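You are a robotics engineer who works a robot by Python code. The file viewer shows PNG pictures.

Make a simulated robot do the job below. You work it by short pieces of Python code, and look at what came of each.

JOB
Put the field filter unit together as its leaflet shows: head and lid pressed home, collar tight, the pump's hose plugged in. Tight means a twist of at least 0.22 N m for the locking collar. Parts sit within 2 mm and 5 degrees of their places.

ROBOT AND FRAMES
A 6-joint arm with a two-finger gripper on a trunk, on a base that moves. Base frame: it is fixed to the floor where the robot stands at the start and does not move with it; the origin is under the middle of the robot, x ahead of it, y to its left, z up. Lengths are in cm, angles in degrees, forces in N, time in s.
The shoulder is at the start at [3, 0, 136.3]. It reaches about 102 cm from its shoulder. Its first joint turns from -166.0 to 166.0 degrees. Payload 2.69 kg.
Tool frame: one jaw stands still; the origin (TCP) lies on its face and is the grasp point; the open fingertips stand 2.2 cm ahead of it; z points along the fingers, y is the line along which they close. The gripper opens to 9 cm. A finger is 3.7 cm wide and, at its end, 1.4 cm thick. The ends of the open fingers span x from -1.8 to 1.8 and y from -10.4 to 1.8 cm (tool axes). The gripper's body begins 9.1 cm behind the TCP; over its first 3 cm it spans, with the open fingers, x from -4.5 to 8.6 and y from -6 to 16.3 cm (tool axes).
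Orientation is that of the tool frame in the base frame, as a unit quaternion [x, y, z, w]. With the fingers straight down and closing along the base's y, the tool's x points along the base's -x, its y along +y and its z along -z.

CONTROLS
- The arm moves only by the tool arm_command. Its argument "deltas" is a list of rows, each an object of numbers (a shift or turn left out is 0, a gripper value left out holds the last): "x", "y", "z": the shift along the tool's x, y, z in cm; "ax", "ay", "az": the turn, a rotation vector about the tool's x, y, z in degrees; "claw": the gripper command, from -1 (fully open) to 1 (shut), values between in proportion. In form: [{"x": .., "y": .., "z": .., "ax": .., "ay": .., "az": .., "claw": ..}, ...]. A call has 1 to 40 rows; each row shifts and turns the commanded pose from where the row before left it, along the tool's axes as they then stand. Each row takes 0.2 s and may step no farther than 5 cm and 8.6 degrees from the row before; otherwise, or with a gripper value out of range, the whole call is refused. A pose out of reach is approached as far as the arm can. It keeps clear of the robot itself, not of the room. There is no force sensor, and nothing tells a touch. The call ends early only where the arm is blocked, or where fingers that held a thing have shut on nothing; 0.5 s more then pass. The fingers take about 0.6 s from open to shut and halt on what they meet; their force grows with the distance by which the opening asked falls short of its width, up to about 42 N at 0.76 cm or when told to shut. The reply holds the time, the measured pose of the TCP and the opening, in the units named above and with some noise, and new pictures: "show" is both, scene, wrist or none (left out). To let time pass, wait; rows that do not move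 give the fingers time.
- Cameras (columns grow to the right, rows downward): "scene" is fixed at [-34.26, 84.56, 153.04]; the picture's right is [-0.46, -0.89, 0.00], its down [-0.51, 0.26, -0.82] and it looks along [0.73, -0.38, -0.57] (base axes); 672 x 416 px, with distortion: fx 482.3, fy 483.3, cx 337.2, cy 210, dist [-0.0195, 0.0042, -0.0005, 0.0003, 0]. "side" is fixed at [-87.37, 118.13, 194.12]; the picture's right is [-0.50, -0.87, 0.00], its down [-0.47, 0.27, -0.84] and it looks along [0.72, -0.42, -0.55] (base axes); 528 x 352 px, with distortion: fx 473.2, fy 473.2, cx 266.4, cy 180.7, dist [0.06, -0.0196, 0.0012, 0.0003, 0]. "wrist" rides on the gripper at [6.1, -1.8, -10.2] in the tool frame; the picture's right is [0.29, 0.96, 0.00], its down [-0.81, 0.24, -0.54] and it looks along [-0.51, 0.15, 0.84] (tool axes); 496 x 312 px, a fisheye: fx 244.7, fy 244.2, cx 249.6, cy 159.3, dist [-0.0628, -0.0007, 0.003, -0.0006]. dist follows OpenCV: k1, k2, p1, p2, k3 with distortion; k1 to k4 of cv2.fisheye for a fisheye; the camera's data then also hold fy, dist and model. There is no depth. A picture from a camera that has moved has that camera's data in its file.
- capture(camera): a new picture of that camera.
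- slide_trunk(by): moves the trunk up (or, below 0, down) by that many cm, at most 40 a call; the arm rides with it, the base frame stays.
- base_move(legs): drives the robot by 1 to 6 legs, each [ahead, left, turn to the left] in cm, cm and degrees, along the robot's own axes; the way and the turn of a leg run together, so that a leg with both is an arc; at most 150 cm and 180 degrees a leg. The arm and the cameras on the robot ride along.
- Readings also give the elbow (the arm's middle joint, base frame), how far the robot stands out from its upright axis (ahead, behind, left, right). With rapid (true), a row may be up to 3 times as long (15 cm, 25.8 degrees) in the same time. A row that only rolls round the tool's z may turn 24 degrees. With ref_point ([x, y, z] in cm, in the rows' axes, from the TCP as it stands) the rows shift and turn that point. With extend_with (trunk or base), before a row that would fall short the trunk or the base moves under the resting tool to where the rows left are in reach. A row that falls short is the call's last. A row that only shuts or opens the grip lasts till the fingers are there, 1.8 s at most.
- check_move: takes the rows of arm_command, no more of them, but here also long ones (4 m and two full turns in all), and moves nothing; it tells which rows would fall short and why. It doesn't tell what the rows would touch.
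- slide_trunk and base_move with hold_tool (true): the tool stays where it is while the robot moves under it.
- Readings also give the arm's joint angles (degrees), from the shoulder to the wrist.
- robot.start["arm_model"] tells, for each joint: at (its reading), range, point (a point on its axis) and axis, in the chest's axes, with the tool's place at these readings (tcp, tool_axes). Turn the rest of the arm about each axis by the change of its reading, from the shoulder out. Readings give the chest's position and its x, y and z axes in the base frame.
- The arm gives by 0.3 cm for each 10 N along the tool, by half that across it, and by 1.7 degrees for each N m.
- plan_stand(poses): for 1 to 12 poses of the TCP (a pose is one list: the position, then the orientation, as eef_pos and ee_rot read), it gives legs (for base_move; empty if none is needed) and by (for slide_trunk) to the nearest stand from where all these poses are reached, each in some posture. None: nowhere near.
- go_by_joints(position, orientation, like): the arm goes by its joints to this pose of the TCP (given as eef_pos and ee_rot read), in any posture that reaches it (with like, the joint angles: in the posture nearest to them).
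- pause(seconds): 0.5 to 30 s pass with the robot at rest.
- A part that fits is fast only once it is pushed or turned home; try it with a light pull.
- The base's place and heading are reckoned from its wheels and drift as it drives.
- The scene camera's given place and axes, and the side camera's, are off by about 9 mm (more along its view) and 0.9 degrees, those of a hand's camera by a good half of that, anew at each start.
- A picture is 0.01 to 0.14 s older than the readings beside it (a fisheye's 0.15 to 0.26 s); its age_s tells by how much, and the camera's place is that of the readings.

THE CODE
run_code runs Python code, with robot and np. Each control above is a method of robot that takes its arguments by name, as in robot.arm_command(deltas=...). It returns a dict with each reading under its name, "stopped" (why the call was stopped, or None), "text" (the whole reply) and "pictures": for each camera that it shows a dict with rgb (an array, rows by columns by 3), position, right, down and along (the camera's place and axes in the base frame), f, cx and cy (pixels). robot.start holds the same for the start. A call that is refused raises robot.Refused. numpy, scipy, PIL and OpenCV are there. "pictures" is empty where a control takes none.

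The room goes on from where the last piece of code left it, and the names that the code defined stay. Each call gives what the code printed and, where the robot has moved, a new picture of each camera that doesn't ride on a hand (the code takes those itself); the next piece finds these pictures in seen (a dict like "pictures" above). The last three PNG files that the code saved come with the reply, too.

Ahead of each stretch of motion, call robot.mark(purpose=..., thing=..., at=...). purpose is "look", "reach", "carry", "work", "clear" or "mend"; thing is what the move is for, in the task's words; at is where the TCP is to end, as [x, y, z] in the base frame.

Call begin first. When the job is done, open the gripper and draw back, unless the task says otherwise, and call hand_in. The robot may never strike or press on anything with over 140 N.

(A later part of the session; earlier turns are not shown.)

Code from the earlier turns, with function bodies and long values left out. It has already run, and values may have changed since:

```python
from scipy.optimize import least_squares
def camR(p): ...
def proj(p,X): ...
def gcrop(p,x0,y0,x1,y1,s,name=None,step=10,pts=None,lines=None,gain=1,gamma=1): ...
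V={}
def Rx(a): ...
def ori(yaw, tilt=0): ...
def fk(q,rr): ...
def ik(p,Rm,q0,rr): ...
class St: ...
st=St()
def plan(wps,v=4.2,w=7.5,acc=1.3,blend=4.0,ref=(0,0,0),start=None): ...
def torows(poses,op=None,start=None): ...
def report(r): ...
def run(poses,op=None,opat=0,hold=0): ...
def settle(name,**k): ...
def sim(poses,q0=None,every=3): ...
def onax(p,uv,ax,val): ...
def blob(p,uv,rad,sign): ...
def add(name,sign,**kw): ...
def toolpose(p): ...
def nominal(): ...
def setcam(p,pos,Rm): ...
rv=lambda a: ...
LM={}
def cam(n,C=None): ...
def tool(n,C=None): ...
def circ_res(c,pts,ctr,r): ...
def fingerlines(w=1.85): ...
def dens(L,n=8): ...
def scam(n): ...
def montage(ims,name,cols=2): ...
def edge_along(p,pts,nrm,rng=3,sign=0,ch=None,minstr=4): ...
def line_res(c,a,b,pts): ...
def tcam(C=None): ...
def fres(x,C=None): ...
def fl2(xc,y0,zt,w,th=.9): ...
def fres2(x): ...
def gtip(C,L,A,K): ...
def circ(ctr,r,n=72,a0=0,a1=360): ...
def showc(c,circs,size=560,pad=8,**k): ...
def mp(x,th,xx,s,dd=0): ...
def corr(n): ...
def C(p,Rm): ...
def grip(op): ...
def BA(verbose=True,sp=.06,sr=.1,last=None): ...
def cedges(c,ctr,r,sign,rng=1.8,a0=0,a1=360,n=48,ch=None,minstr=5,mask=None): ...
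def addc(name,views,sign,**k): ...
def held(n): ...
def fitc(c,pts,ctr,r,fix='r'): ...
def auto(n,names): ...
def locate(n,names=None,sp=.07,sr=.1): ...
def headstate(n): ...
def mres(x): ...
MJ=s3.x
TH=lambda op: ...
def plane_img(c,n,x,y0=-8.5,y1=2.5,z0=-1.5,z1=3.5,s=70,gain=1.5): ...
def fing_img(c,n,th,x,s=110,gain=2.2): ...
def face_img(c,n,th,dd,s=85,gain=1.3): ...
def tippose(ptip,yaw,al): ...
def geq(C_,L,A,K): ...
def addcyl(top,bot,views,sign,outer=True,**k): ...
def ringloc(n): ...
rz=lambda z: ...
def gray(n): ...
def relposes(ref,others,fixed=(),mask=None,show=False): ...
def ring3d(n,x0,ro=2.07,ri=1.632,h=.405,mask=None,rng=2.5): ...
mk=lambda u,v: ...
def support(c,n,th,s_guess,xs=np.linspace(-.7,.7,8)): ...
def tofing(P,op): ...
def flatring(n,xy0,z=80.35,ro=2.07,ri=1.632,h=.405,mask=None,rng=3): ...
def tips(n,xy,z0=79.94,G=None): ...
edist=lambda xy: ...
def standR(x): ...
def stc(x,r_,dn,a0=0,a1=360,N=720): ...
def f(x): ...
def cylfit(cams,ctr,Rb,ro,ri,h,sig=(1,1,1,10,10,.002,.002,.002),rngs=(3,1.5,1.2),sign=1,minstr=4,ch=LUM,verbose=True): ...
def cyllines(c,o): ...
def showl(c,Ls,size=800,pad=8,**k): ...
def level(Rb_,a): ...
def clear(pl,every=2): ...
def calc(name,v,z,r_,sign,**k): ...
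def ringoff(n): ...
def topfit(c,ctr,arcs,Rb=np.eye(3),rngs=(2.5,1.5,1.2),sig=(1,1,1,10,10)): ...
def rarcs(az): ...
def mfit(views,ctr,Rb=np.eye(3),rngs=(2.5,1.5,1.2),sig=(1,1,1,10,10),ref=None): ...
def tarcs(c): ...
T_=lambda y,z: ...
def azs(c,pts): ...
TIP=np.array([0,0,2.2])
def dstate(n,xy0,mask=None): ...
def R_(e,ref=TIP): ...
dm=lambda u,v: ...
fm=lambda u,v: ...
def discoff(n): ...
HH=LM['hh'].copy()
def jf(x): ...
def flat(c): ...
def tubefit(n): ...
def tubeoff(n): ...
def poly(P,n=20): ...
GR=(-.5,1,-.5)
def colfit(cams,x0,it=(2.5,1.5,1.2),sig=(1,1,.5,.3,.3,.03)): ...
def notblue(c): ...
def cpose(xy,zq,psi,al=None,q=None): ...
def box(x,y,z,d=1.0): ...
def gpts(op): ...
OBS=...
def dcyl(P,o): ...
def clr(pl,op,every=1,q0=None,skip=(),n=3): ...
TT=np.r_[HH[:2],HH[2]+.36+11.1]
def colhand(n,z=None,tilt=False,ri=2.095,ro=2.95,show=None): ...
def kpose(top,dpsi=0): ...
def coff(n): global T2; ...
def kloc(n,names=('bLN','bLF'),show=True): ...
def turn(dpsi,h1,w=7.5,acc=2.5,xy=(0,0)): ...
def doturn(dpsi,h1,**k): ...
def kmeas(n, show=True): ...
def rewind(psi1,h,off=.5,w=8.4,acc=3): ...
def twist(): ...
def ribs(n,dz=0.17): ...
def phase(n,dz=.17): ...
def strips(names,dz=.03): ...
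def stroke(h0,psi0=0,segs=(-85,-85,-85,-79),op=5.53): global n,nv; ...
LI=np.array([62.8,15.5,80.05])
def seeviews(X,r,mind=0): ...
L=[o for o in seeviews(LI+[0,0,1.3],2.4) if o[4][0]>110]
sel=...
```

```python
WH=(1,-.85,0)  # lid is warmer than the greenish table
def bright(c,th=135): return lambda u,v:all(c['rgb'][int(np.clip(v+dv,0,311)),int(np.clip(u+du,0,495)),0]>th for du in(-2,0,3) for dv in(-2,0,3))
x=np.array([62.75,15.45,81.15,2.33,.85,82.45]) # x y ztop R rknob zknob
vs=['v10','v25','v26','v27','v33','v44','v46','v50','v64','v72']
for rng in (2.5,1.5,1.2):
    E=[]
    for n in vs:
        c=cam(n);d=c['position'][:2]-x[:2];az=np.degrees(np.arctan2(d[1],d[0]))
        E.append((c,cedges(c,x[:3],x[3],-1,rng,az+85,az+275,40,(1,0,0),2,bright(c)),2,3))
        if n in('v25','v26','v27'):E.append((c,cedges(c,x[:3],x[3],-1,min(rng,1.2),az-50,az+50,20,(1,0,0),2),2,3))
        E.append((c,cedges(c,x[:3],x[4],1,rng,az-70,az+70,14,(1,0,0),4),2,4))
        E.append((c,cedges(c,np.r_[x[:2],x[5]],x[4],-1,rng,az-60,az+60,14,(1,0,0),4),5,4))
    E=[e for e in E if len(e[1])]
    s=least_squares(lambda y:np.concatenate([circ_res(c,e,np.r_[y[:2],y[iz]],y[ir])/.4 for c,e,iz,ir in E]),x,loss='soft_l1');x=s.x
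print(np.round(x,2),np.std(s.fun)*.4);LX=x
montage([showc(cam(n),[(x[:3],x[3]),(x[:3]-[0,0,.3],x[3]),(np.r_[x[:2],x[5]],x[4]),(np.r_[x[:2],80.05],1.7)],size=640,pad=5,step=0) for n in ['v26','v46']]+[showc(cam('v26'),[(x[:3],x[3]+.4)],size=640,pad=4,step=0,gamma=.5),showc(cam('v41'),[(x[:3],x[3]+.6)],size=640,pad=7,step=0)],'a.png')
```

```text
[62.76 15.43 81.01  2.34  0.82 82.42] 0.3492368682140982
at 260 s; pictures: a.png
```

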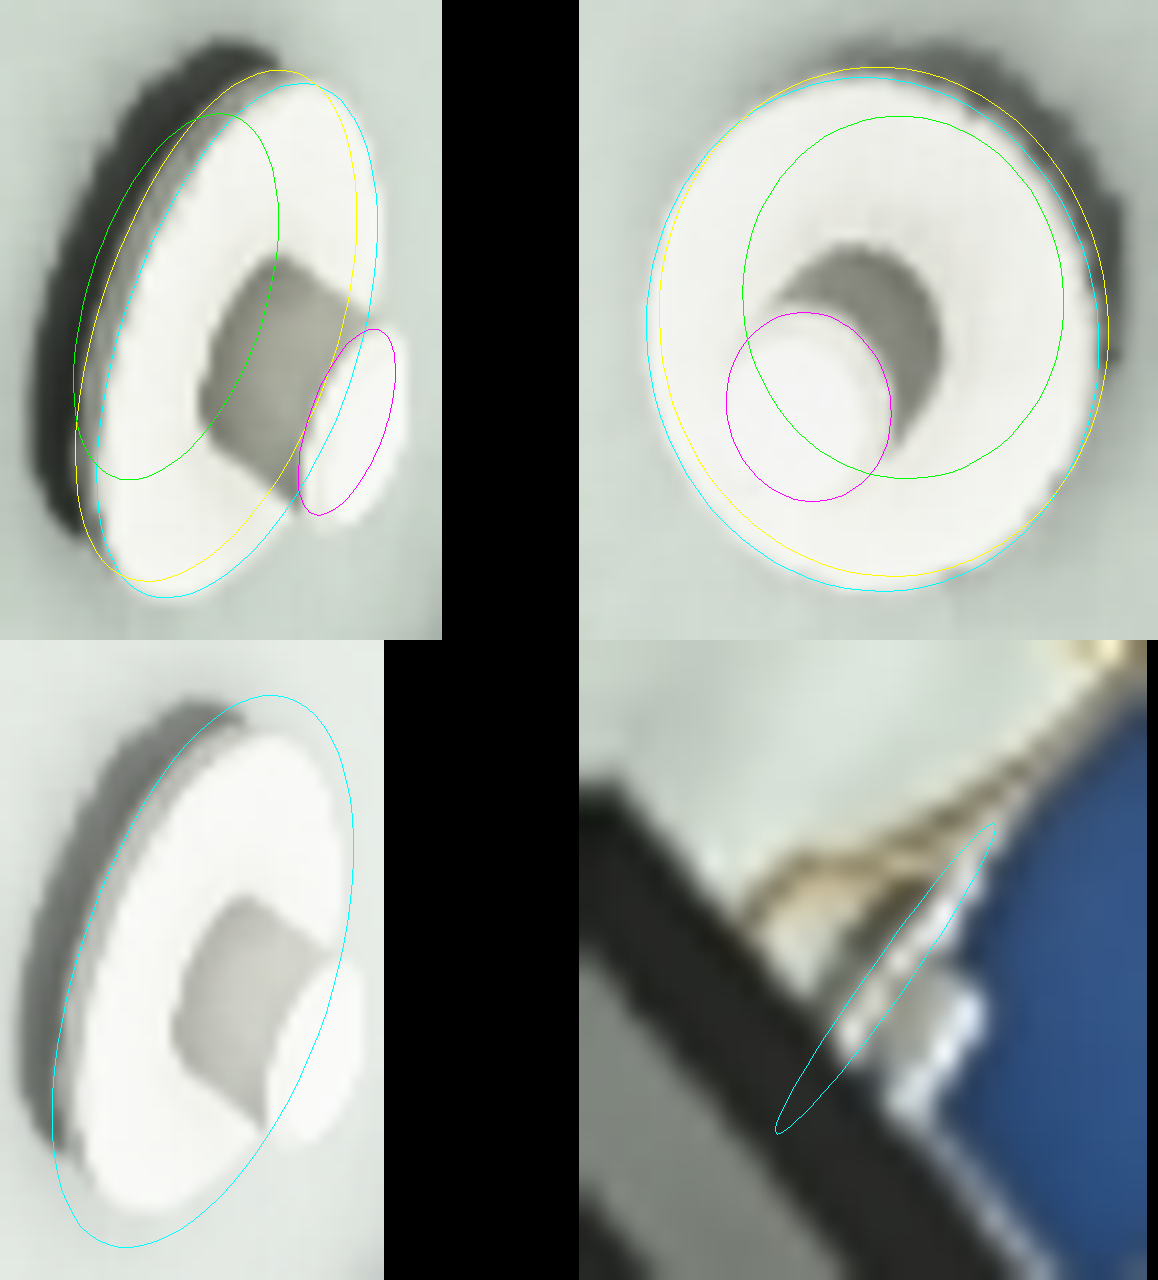

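```python
LI=np.array([62.76,15.43,81.03]);LR=2.33
lipc=mp(MJ,TH(4.52),0,9.15,-.63);print(lipc)
def lidpose(roll,yaw=0):
    Rm=ori(yaw)@Rx(-roll)
    # lip centre level with the rim's top edge
    p_=LI+ori(yaw)[:,1]*(-LR-.9)+[0,0,.02]-Rm@lipc
    return p_,Rm
for ro_ in (5,6,7,8):
    p_,Rm=lidpose(ro_);print(ro_,np.round(p_,2),'tip z',(p_+Rm@TIP)[2].round(2),'rim on fixed side in tool',np.round(Rm.T@(LI+[0,LR,0]-p_),2))
pL,RL=lidpose(7)
st.dp=np.array([.03,-.08,-.15]);st.dR=rv([-.15,.2,0])
hov=pL+[0,.6,2.6]
pl=plan([(st.p+[1.2,.6,.6],st.R),(st.p+[7,.8,2.5],ori(0,-42)),C([63.5,15,92],ori(0,-14)@Rx(-4)),C(hov,RL)],blend=1.5)
clr(pl,7.0,n=3);print(robot.check_move(deltas=torows(pl))['text'])
```

```text
[ 0.    -5.367  0.754]
5 [62.76 17.48 82.27] tip z 80.08 rim on fixed side in tool [0.   0.17 1.26]
6 [62.76 17.46 82.36] tip z 80.17 rim on fixed side in tool [0.   0.16 1.36]
7 [62.76 17.44 82.45] tip z 80.27 rim on fixed side in tool [0.   0.15 1.45]
8 [62.76 17.41 82.54] tip z 80.36 rim on fixed side in tool [0.   0.14 1.55]
0 [53.3 10.3 92.3] [ 17.  61.  67. -13. 102. -14.]  [(0.7, 'fix', 'boss'), (0.8, 'fix', 'flask'), (1.1, 'fix', 'tube')]
1 [55.1 10.6 93. ] [ 17.  61.  63. -12. 103. -14.]  [(1.2, 'fix', 'boss'), (1.4, 'fix', 'tube'), (1.5, 'fix', 'flask')]
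2 [58.1 10.7 94. ] [ 16.  62.  57. -11. 104. -14.]  [(2.4, 'fix', 'tube'), (2.7, 'mov', 'tube'), (3.1, 'fix', 'boss')]
3 [60.3 11.3 94.2] [ 16.  61.  56.  -9. 100. -14.]  [(4.0, 'mov', 'tube'), (4.4, 'fix', 'tube'), (4.7, 'fix', 'boss')]
4 [61.2 12.4 93.5] [ 16.  58.  62.  -6.  91. -13.]  [(4.4, 'mov', 'tube'), (4.5, 'mov', 'boss'), (5.0, 'mov', 'cup')]
5 [62.2 13.4 92.8] [ 16.  54.  67.  -4.  82. -13.]  [(3.9, 'mov', 'cup'), (4.4, 'body', 'tube'), (4.9, 'mov', 'boss')]
6 [63.1 14.5 92.1] [ 15.  51.  73.  -1.  73. -14.]  [(3.0, 'mov', 'cup'), (3.6, 'body', 'tube'), (5.1, 'mov', 'flask')]
7 [63.3 15.7 90. ] [ 15.  49.  80.   2.  62. -16.]  [(1.7, 'mov', 'cup'), (3.0, 'body', 'tube'), (5.1, 'mov', 'flask')]
8 [63.  16.9 87.2] [ 15.  48.  87.   6.  51. -19.]  [(2.5, 'mov', 'cup'), (2.8, 'body', 'tube'), (4.9, 'fix', 'table')]
9 [62.9 17.7 85.5] [ 15.  48.  91.   9.  45. -21.]  [(2.8, 'body', 'tube'), (3.1, 'mov', 'cup'), (3.2, 'mov', 'table')]
10 [62.8 18.  84.9] [ 15.  48.  92.  10.  42. -22.]  [(2.6, 'mov', 'table'), (2.7, 'fix', 'table'), (2.9, 'body', 'tube')]
every row is in reach
at 260 s; pictures: scene, side
```

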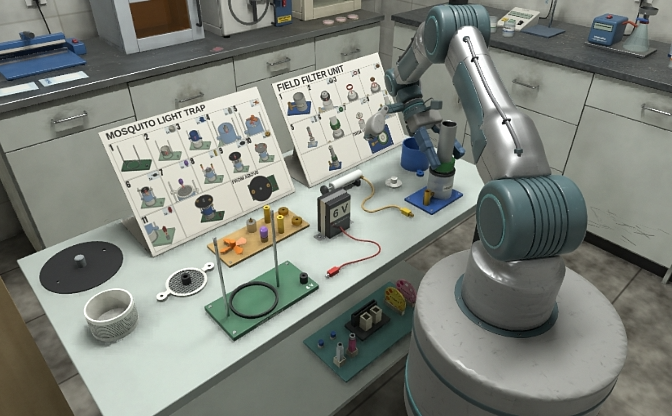

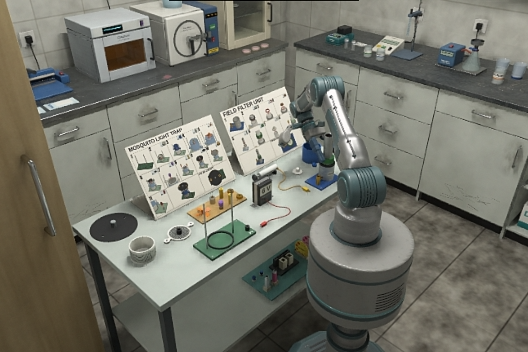

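```python
pL,RL=lidpose(6);pL=pL+[0,.2,0]
hov=pL+[0,.4,2.4]
robot.mark(purpose='reach',thing='lid',at=[round(float(x),1) for x in pL])
pl=plan([(st.p+[1.2,.6,.6],st.R),(st.p+[7,.9,2.5],ori(0,-42)),C([63,16.5,92],ori(0,-14)@Rx(-4)),C(hov,RL)],blend=1.5,acc=1.1)
run(pl,op=5.8,opat=5)
settle('v85');c=cam('v85');nv=86
gcrop(c,0,0,496,312,2.4,name='a.png',step=50,lines=[proj(c,circ(LI,LR)),proj(c,circ(LI+[0,0,1.5],.87))],pts=proj(c,np.array([LM[k] for k in ['bLN','bLF','bRN','bRF','ear']])))
s=scam('v85');montage([showc(s,[(TT+[0,0,.1],2.07),(HH+[0,0,1.4],2.95),(HH+[0,0,-.95],2.95)],size=900,step=0,pad=20),showc(scam('v55'),[(TT+[0,0,.1],2.07),(HH+[0,0,1.4],2.95),(HH+[0,0,-.95],2.95)],size=900,step=0,pad=20)],'b.png')
```

```text
t 263.1 pos [62.7, 18.12, 84.86] err [-0.09  0.14  0.25] rot err [-0.12 -0.33  0.22] open 5.74 q [14.7, 46.8, 0.0, 94.1, 8.7, 40.6, -21.2]  
v85 pos [62.71, 18.16, 84.86] err [-0.08  0.18  0.25] rot [-0.11 -0.21  0.11] open 5.74
at 264 s; pictures: scene, side, a.png, b.png
```

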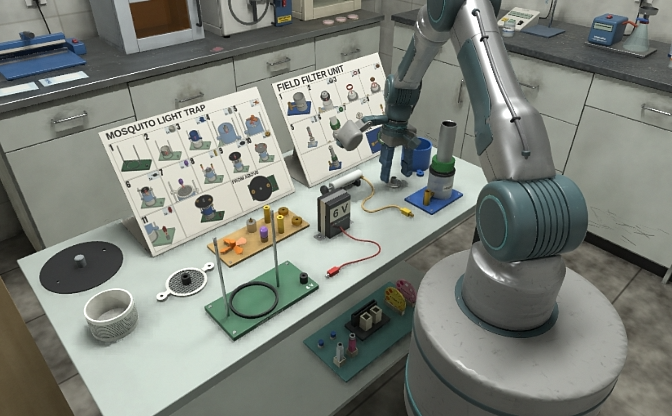

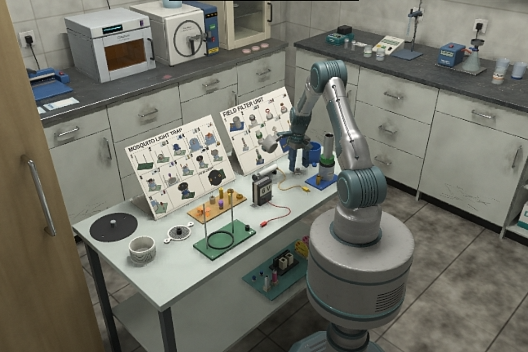

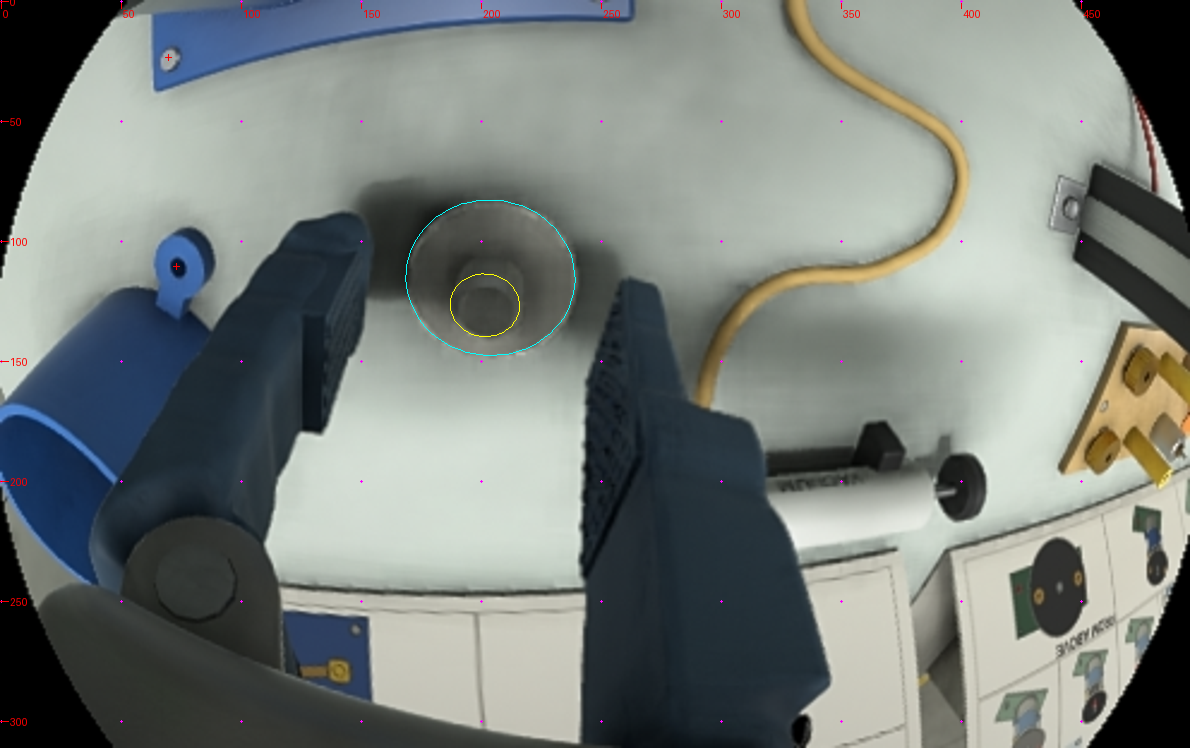

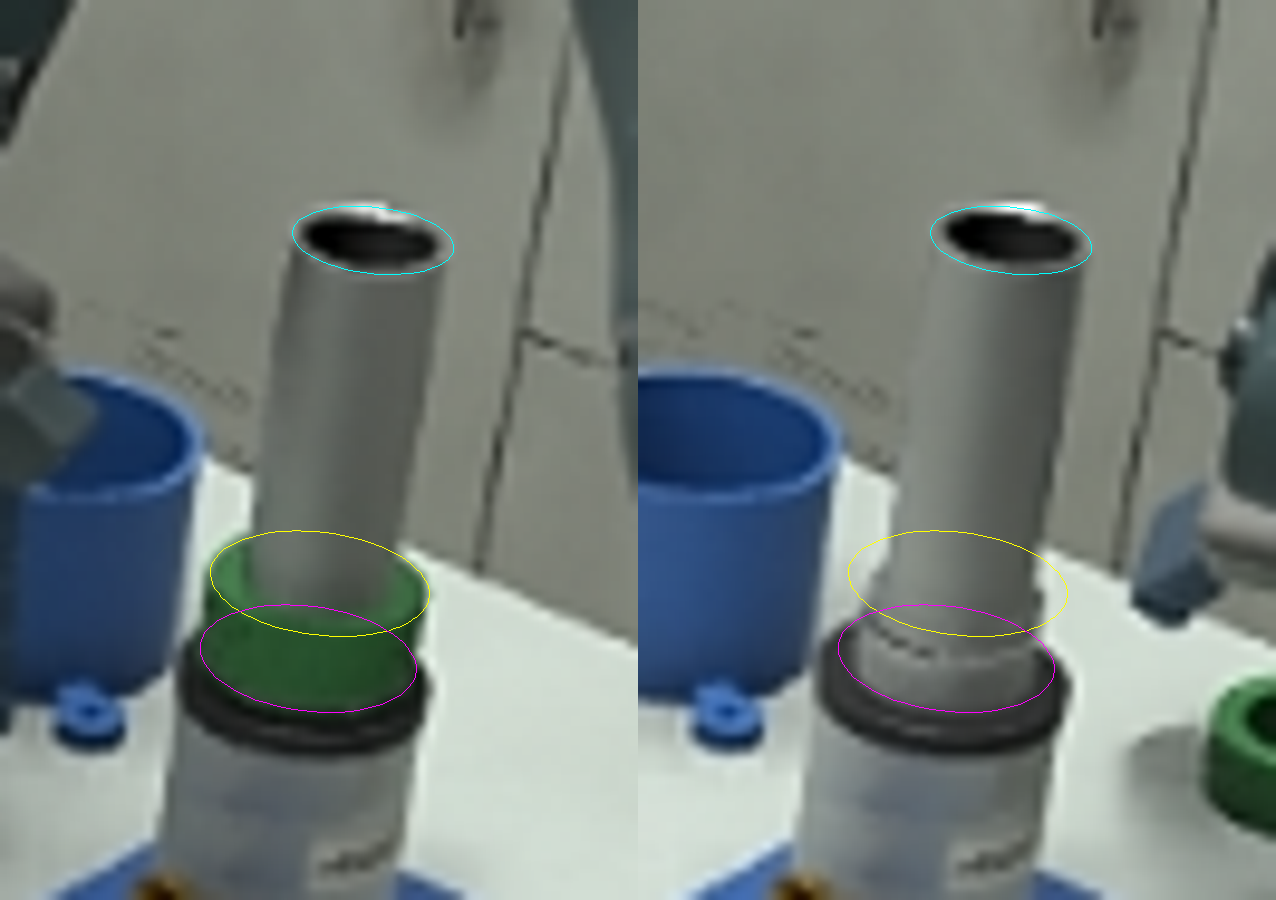

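```python
locate('v85',['bRF','ear']);c=cam('v85')
L2=LI.copy()
for rng in (2.5,1.5):
    e=cedges(c,L2,LR,-1,rng,n=90,ch=(4,-4,0),minstr=1.5);L2,r2,sd=fitc(c,e,L2,LR,fix='z')
print(L2-LI,r2,sd,len(e));corr('v85')
montage([showc(c,[(L2,r2)],size=700,gain=1.5,pts=e),gcrop(c,115,250,160,295,15,step=0)],'a.png')
```

```text
v85 loc [-0.06 -0.04  0.   -0.   -0.02 -0.06] res [('bRF', [0.2, 0.0]), ('ear', [-0.2, -0.0])]
[0.0155 0.0211 0.    ] 2.332145585061777 0.5892865327989607 75
cmd-true [ 0.18 -0.16 -0.26] [ 0.12  0.28 -0.1 ]
at 264 s; pictures: a.png
```

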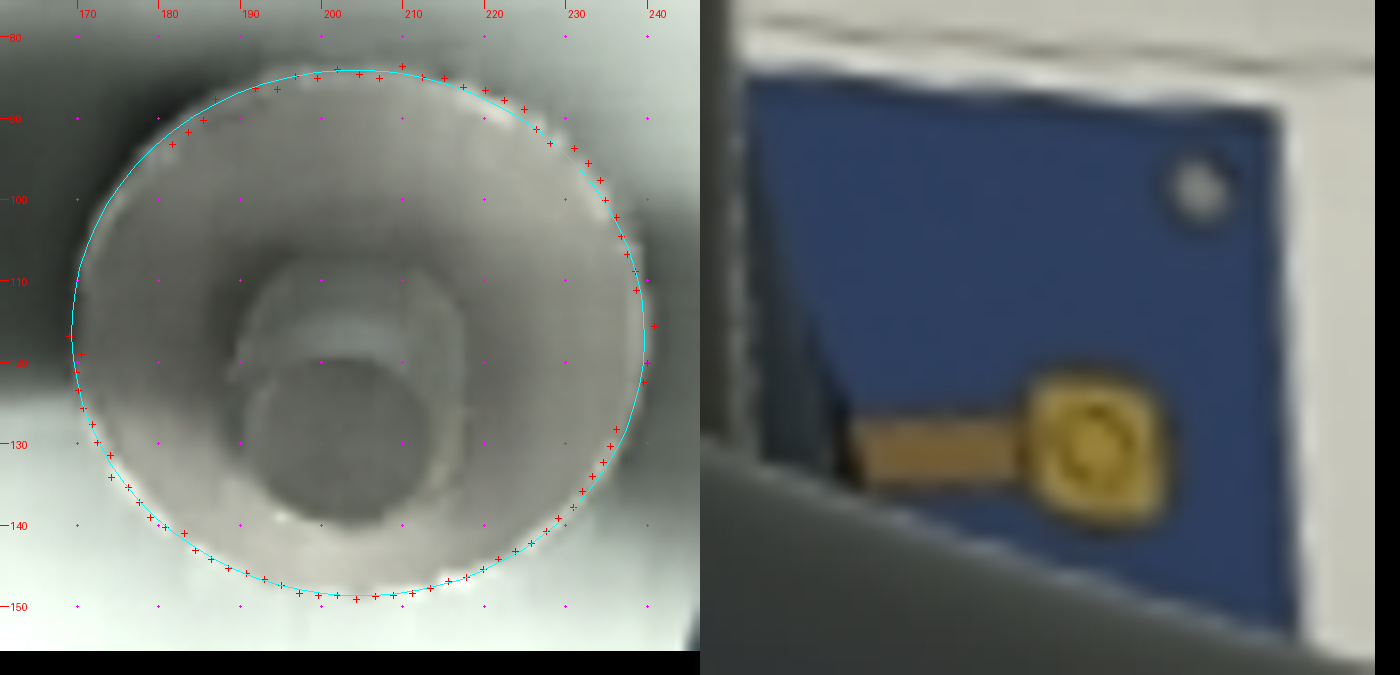

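```python
st.dp=np.array([.12,-.14,-.21])
run(plan([C(pL+[0,.25,.7],RL),C(pL+[0.02,.02,0],RL)],v=1.5,acc=.6,blend=.3))
settle('v86');locate('v86',['bRF','ear']);t,Rm=tool('v86');print('true-target',t-pL,'lip z',(t+Rm@lipc)[2],'tip',(t+Rm@TIP)[2])
c=cam('v86');gcrop(c,110,60,290,190,5,name='a.png',step=20,gain=1.5,lines=[proj(c,circ(LI,LR))])
```

```text
t 264.8 pos [62.9, 17.77, 82.42] err [0.   0.23 0.27] rot err [-0.38 -0.3   0.45] open 5.74 q [15.1, 49.7, 0.0, 93.1, 9.0, 38.9, -22.0]  
v86 pos [62.91, 17.78, 82.42] err [0.01 0.24 0.27] rot [-0.28 -0.25  0.28] open 5.74
skip bRF
v86 loc [-0.03 -0.11  0.05 -0.03 -0.   -0.02] res [('ear', [-0.1, -0.0])]
true-target [ 0.0848 -0.0484  0.0492] lip z 81.12165088223978 tip 80.22115310346601
at 265 s; pictures: scene, side, a.png
```

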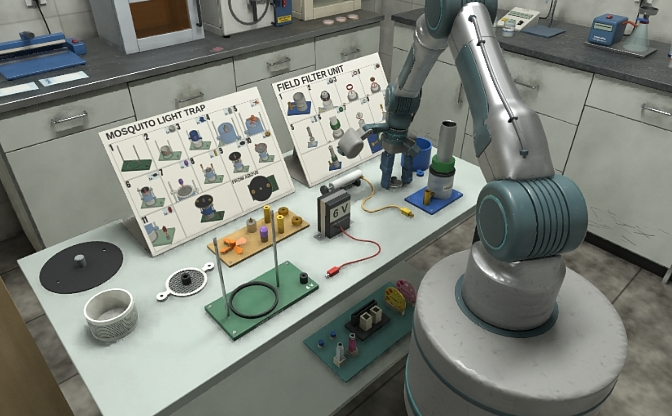

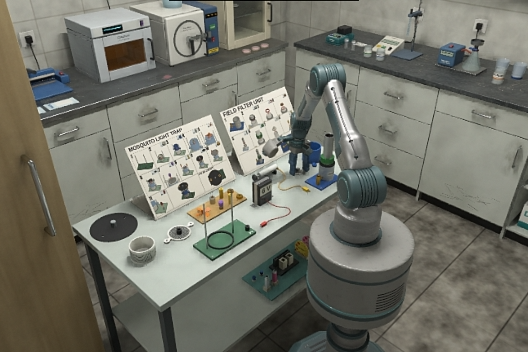

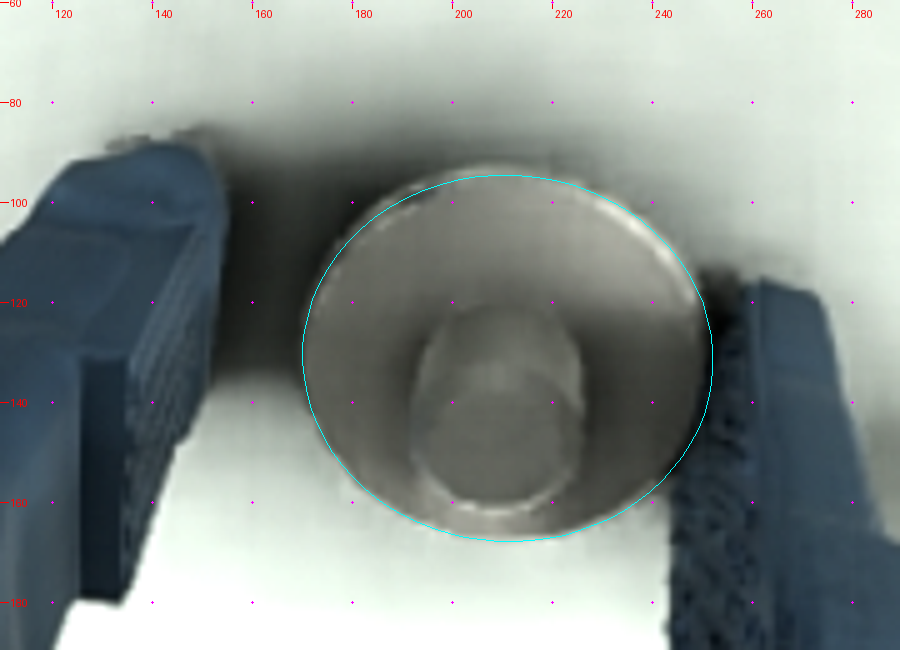

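```python
run([(st.p+[0,0,-.11],st.R)])
grip(3.8)
settle('v87');nv=88
c=cam('v87');gcrop(c,110,60,290,190,5,name='a.png',step=20,gain=1.5,lines=[proj(c,circ(LI,LR)),proj(c,circ(LI+[0,0,1.55],.7))])
```

```text
t 265.8 pos [62.91, 17.66, 82.34] err [0.01 0.12 0.3 ] rot err [-0.38 -0.3   0.33] open 5.74 q [15.1, 49.8, 0.0, 93.0, 9.0, 38.8, -22.0]  
t 267.1 pos [62.96, 17.52, 82.39] err [ 0.06 -0.02  0.35] rot err [-0.16 -0.41  0.21] open 4.43 q [15.3, 49.8, 0.0, 92.9, 9.2, 38.9, -22.4]  
v87 pos [62.96, 17.52, 82.39] err [ 0.06 -0.02  0.35] rot [-0.12 -0.27  0.23] open 4.43
at 268 s; pictures: scene, side, a.png
```

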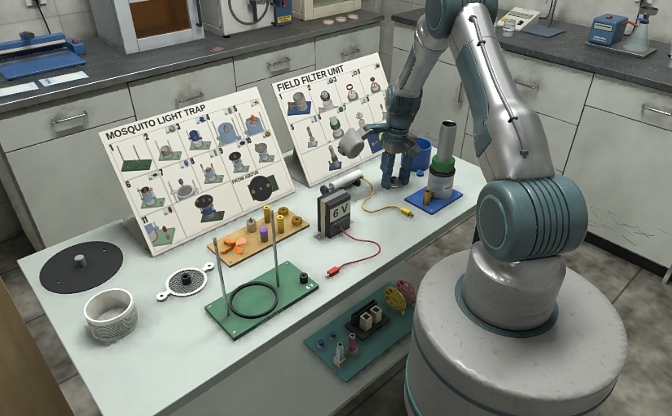

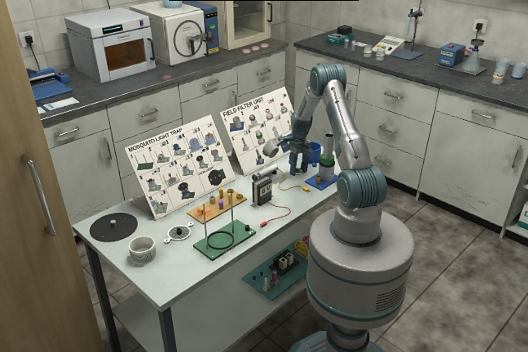

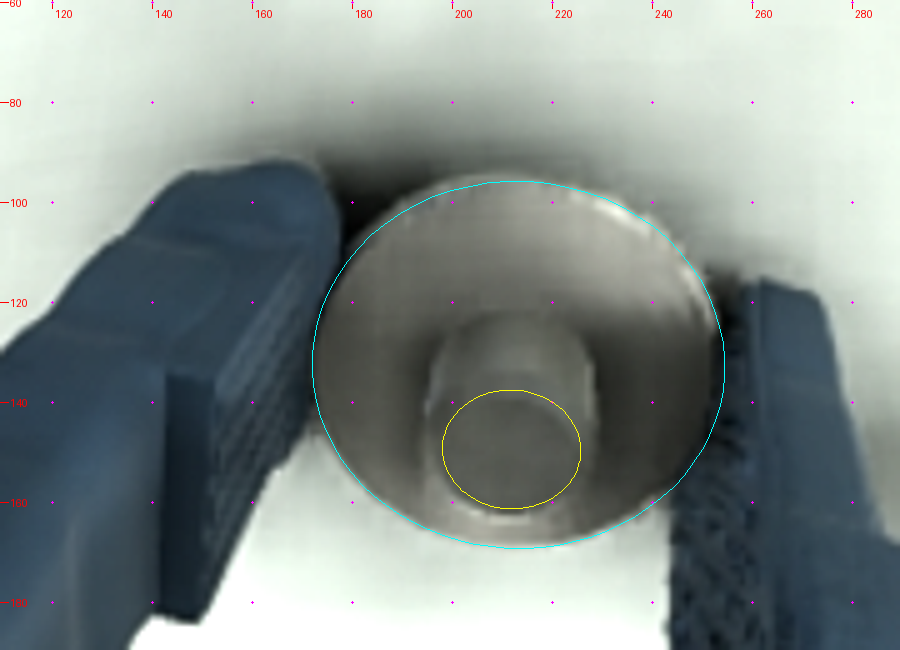

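```python
t,Rm=tool('v87');LA=Rm.T@[0,0,1.];LH=Rm.T@(LI+[-.05,0,0]-t);print(LA,LH)
TT=np.r_[HH[:2]+[0.02,0.0],HH[2]+11.6]
Rl=level(RL,LA)
def lpose(top,Rm=None):
    Rm=Rl if Rm is None else Rm;return np.array(top,float)-Rm@LH,Rm
robot.mark(purpose='carry',thing='lid',at=[round(float(x),1) for x in lpose(TT+[0,0,.3])[0]])
st.dp=np.array([.12,-.03,-.2]);st.dR=rv([0,.25,-.1])
pl=plan([(st.p+[0,0,4],st.R),(st.p+[0,0,22.5],st.R),C(*lpose(TT+[3,2.5,4.2])),C(*lpose(TT+[0,0,2.3]))],blend=3,acc=.9)
clr(pl,4.43,n=2,every=2)
for p_,Rm in pl:
    b=p_+Rm@LH-[0,0,1.];print(np.round(dcyl(circ(b,2.35,36),OBS['tube']).min(),1),end=' ')
run(pl)
settle('v88');nv=89;c=cam('v88');t,Rm=tool('v88')
gcrop(c,0,0,496,312,2.4,name='a.png',step=50,lines=[proj(c,circ(TT,2.07)),proj(c,circ(t+Rm@LH,LR))],pts=proj(c,np.array([LM[k] for k in ['bLN','bLF','bRN','bRF','ear']])))
gcrop(c,150,60,280,185,7,name='b.png',step=20,gain=1.2)
gcrop(scam('v88'),425,90,475,140,14,name='c.png',step=0)
```

```text
[-0.0009  0.1042 -0.9946] [ 0.132  -2.1673  1.0771]
0 [62.9 17.5 82.5] [ 15.  50.  92.   9.  40. -22.]  [(0.2, 'mov', 'table'), (0.3, 'fix', 'table')]
2 [62.9 17.5 85.9] [ 15.  47.  92.   9.  43. -21.]  [(2.7, 'body', 'tube'), (3.6, 'mov', 'table')]
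4 [62.9 17.5 92.6] [ 15.  41.  91.   8.  50. -20.]  [(3.1, 'body', 'tube'), (5.8, 'mov', 'cup')]
6 [ 62.9  17.5 100.2] [ 15.  35.  89.   7.  58. -19.]  [(7.3, 'mov', 'tube'), (7.8, 'body', 'tube')]
8 [ 60.5  15.5 105.4] [ 18.  30.  89.   6.  63. -20.]  [(4.7, 'mov', 'tube'), (8.7, 'fix', 'tube')]
10 [ 55.7  11.4 106.5] [ 23.  25.  95.   6.  62. -26.]  [(2.5, 'mov', 'tube'), (3.7, 'fix', 'tube')]
12 [ 53.3   9.4 105.4] [ 26.  24.  99.   6.  60. -29.]  [(1.6, 'fix', 'tube'), (1.6, 'mov', 'tube')]
13 [ 53.    9.2 105.2] [ 27.  24.  99.   6.  60. -29.]  [(1.3, 'fix', 'tube'), (1.4, 'mov', 'tube')]
11.7 10.8 9.7 8.8 8.7 8.7 8.7 8.2 5.7 3.1 2.5 2.0 1.4 1.2 t 270.7 pos [52.72, 9.18, 105.18] err [-0.24  0.03 -0.02] rot err [ 0.09 -0.43  0.2 ] open 4.43 q [27.0, 22.8, 0.0, 100.6, 6.5, 59.3, -30.2]  
v88 pos [52.76, 9.19, 105.18] err [-0.2   0.04 -0.02] rot [ 0.11 -0.23  0.21] open 4.43
at 271 s; pictures: scene, side, a.png, b.png, c.png
```

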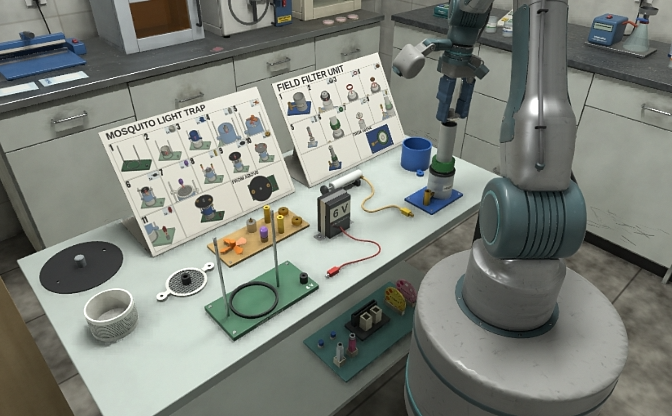

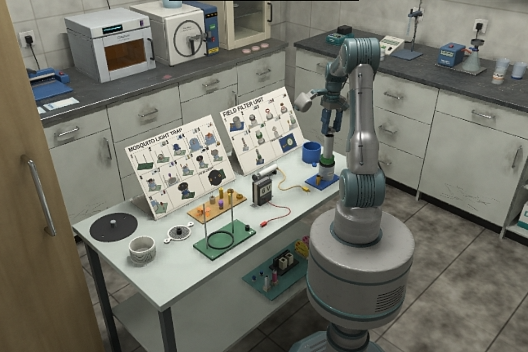

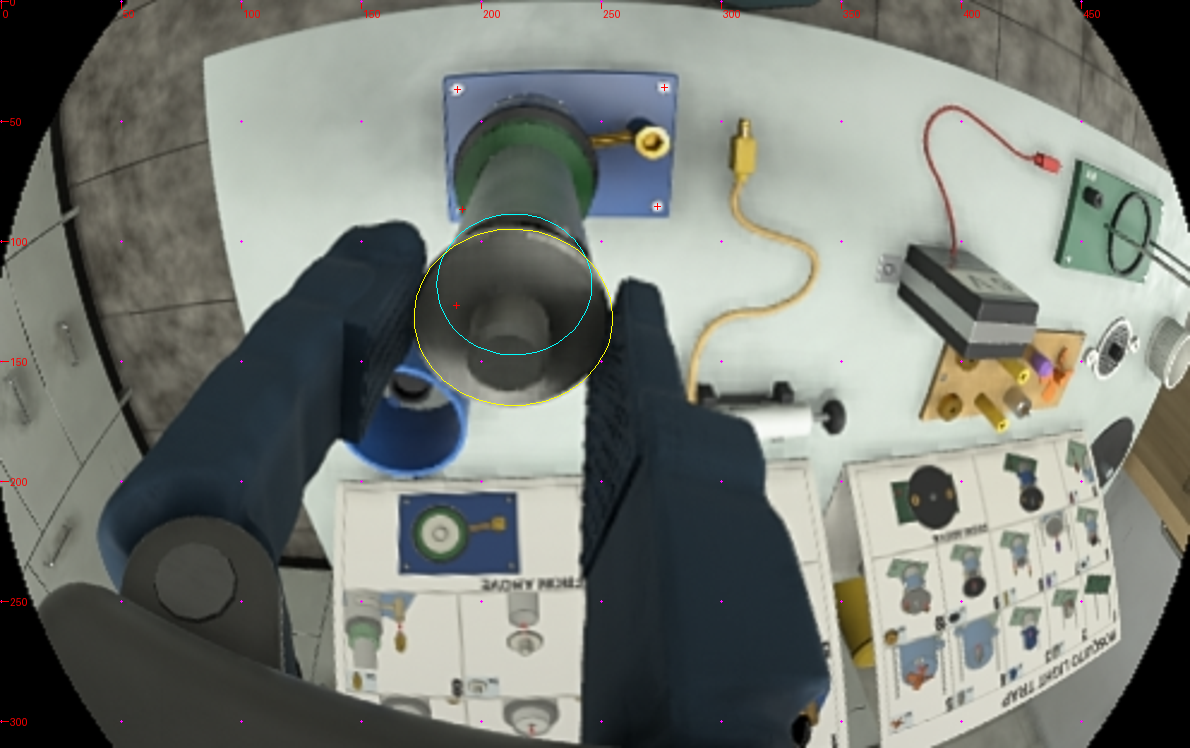

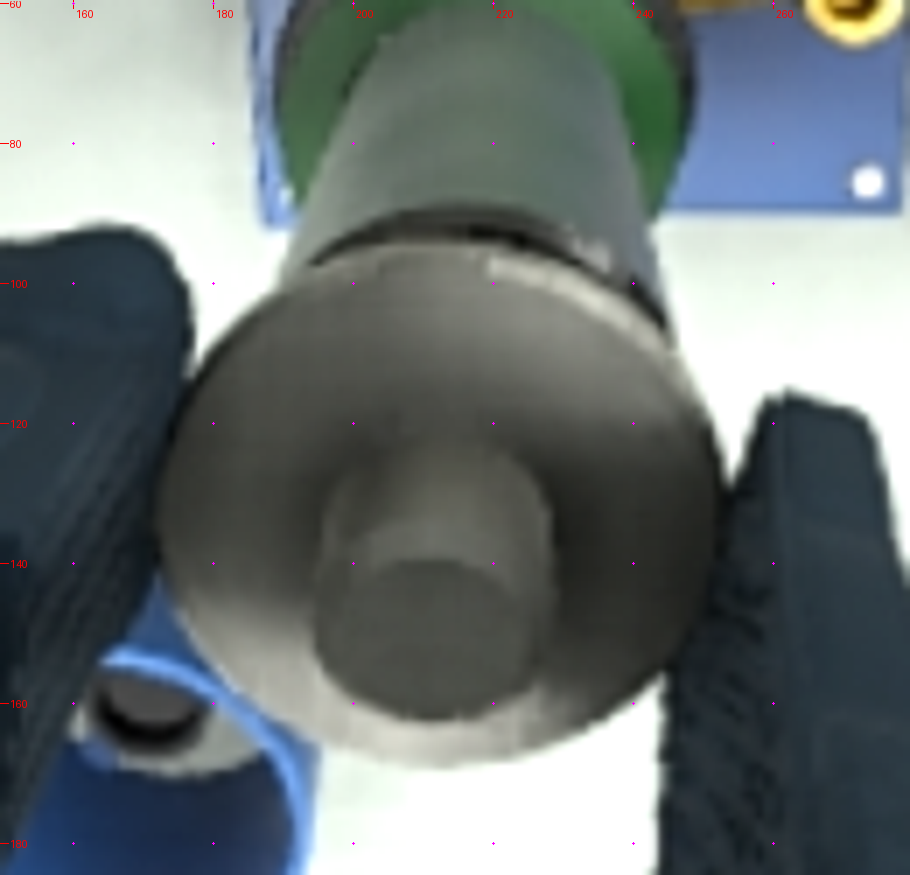

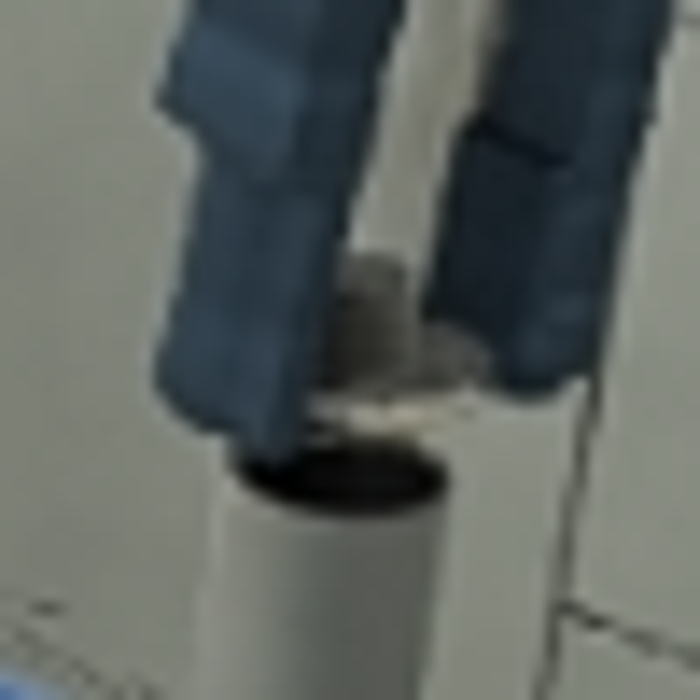

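```python
def lidhand(n,show=False):
    c0=held(n);Fr=level(np.diag([-1.,1,-1]),LA);c=setcam(c0,Fr@(c0['position']-LH),Fr@camR(c0));d=c['position'];az=np.degrees(np.arctan2(d[1],d[0]))
    M=np.array([0,0,-.1]);r_=2.31
    for rng in (2.5,1.5):
        e=np.r_[cedges(c,M,r_,1,rng,az+35,az+325,90,(0,1,0),9,lambda u,v:not(u<196 and 150<v)),cedges(c,M,r_,-1,rng,az-22,az+22,15,(0,1,0),5)]
        M,r_,sd=fitc(c,e,M,r_,fix='z')
    K=np.array([0,0,1.6]);rk=.7
    for rng in (3,1.5):
        e2=cedges(c,K,rk,1,rng,az-60,az+60,20,(0,1,0),1.5);K,_,sd2=fitc(c,e2,K,rk,fix='both')
    print(n,'rim centre',np.round(M,3),'r %.3f sd %.2f'%(r_,sd),'knob',np.round(K,2))
    if show: showc(c,[(M,r_),(K,rk)],size=700,pts=np.r_[e,e2],gain=1.3).save('b.png')
    return LH+Fr.T@np.r_[M[:2],0]
lidhand('v87');LH2=lidhand('v88',True)
def lidoff(n):
    t,Rm=locate(n,['bLN','bLF','bRN']);c=cam(n);d=c['position'][:2]-HH[:2];az=np.degrees(np.arctan2(d[1],d[0]))
    K=HH+[0,0,1.4];e=cedges(c,K,2.95,-1,2,az-110,az+110,60,GR,2);K,rk,sd=fitc(c,e,K,2.95,fix='z');print('collar',np.round(K-HH,2),round(rk,2))
    x=t+Rm@LH2-TT;print('lid-tube',np.round(x,2),'axis',np.round(np.degrees(Rm@LA)[:2],2));corr(n)
    montage([showc(c,[(TT,2.07),(HH+[0,0,1.4],2.95),(t+Rm@LH2,2.31)],size=800,step=0),showc(scam(n),[(TT,2.07),(t+Rm@LH2,2.31)],size=600,step=0)],'a.png');return x
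lidoff('v88')
```

```text
v87 rim centre [ 0.077 -0.053 -0.1  ] r 2.358 sd 0.48 knob [ 0.12 -0.03  1.6 ]
v88 rim centre [ 0.061 -0.043 -0.1  ] r 2.370 sd 0.52 knob [ 0.12 -0.02  1.6 ]
v88 loc [-0.01 -0.01 -0.01 -0.02  0.01  0.01] res [('bLN', [-0.0, 0.0]), ('bLF', [0.0, -0.1]), ('bRN', [0.0, 0.0])]
collar [-0.16  0.02  1.4 ] 2.96
lid-tube [-0.01 -0.04  2.13] axis [-0.02 -0.08]
cmd-true [ 0.19 -0.03 -0.03] [-0.09  0.27 -0.22]
at 271 s; pictures: b.png, a.png
```

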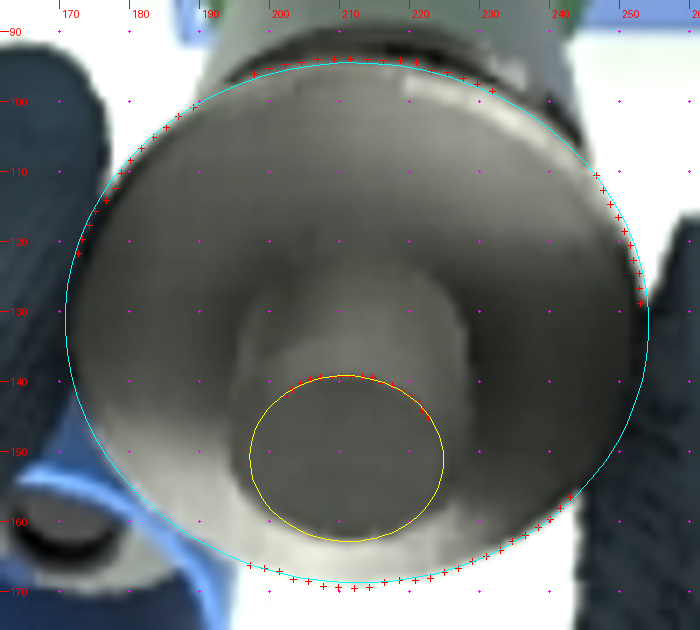

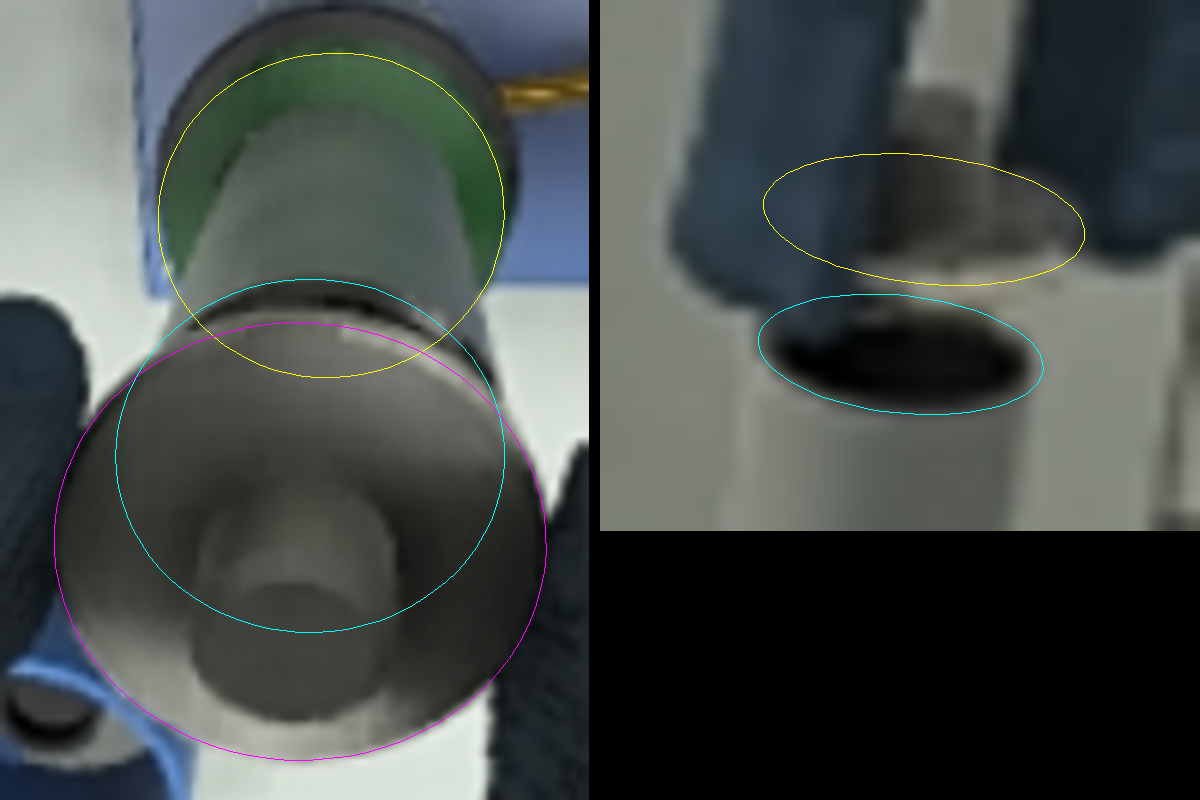

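```python
LH=LH2
run(plan([C(*lpose(TT+[0,0,.45]))],v=.6,acc=.3))
settle('v89');nv=90;LH2=lidhand('v89',True);lidoff('v89')
```

```text
t 272.7 pos [52.8, 9.28, 103.85] err [-0.17  0.08  0.33] rot err [-0.39 -0.45  0.32] open 4.43 q [26.6, 23.8, 0.0, 101.4, 6.1, 57.2, -29.6]  
v89 pos [52.81, 9.28, 103.85] err [-0.16  0.08  0.33] rot [-0.23 -0.22  0.12] open 4.43
v89 rim centre [ 0.014 -0.003 -0.1  ] r 2.365 sd 0.49 knob [0.06 0.03 1.6 ]
v89 loc [ 0.01  0.04  0.    0.03 -0.   -0.  ] res [('bLN', [-0.0, -0.0]), ('bLF', [0.0, 0.0]), ('bRN', [0.0, 0.0])]
collar [-0.15  0.03  1.4 ] 2.95
lid-tube [0.03 0.01 0.82] axis [-0.01  0.25]
cmd-true [ 0.17 -0.05 -0.39] [ 0.16  0.28 -0.11]
at 273 s; pictures: scene, side, b.png, a.png
```

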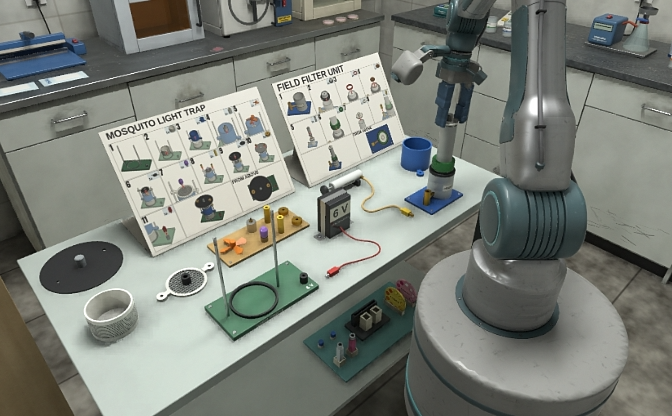

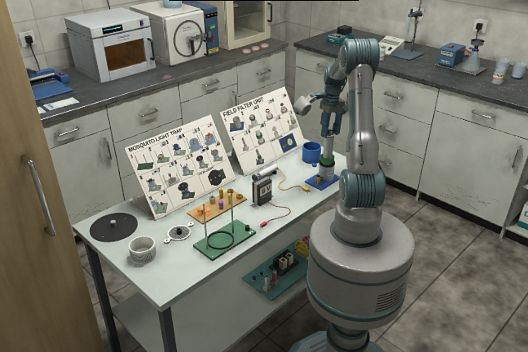

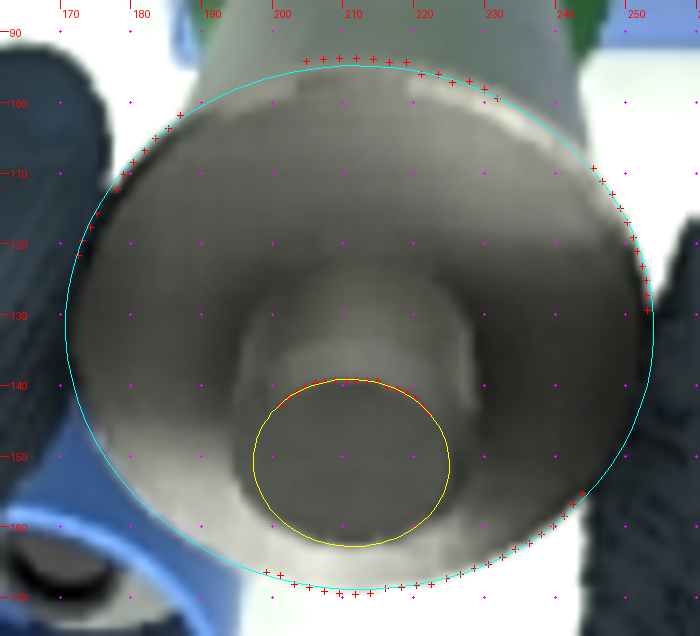

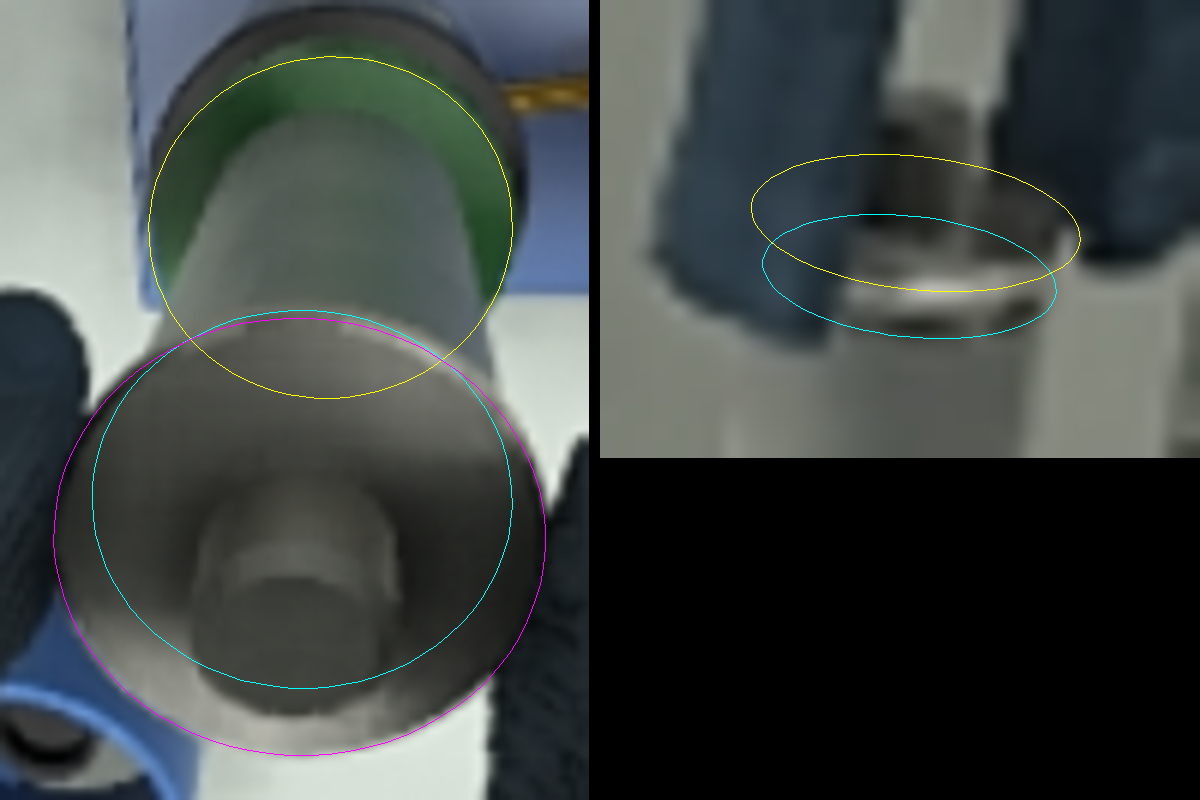

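```python
robot.mark(purpose='work',thing='lid',at=[round(float(x),1) for x in lpose(TT+[0,0,.3])[0]])
run(plan([(st.p+[0,0,-.95],st.R)],v=.3,acc=.3))
settle('v90');nv=91;LH2=lidhand('v90',True);lidoff('v90')
```

```text
t 274.1 pos [52.71, 9.34, 103.37] err [-0.26  0.14  0.8 ] rot err [-0.05 -0.22  0.22] open 4.43 q [26.7, 24.3, 0.0, 101.6, 6.3, 56.8, -29.8]  
v90 pos [52.71, 9.34, 103.37] err [-0.26  0.14  0.8 ] rot [-0.18 -0.2   0.23] open 4.43
v90 rim centre [ 0.005  0.009 -0.1  ] r 2.369 sd 0.53 knob [0.06 0.03 1.6 ]
v90 loc [-0.03  0.06  0.01  0.06  0.02  0.  ] res [('bLN', [-0.1, -0.1]), ('bLF', [0.1, 0.1]), ('bRN', [0.1, -0.0])]
collar [-0.15  0.02  1.4 ] 2.95
lid-tube [-0.04  0.08  0.33] axis [0.08 0.14]
cmd-true [ 0.24 -0.1  -0.86] [ 0.06  0.19 -0.23]
at 275 s; pictures: scene, side, b.png, a.png
```

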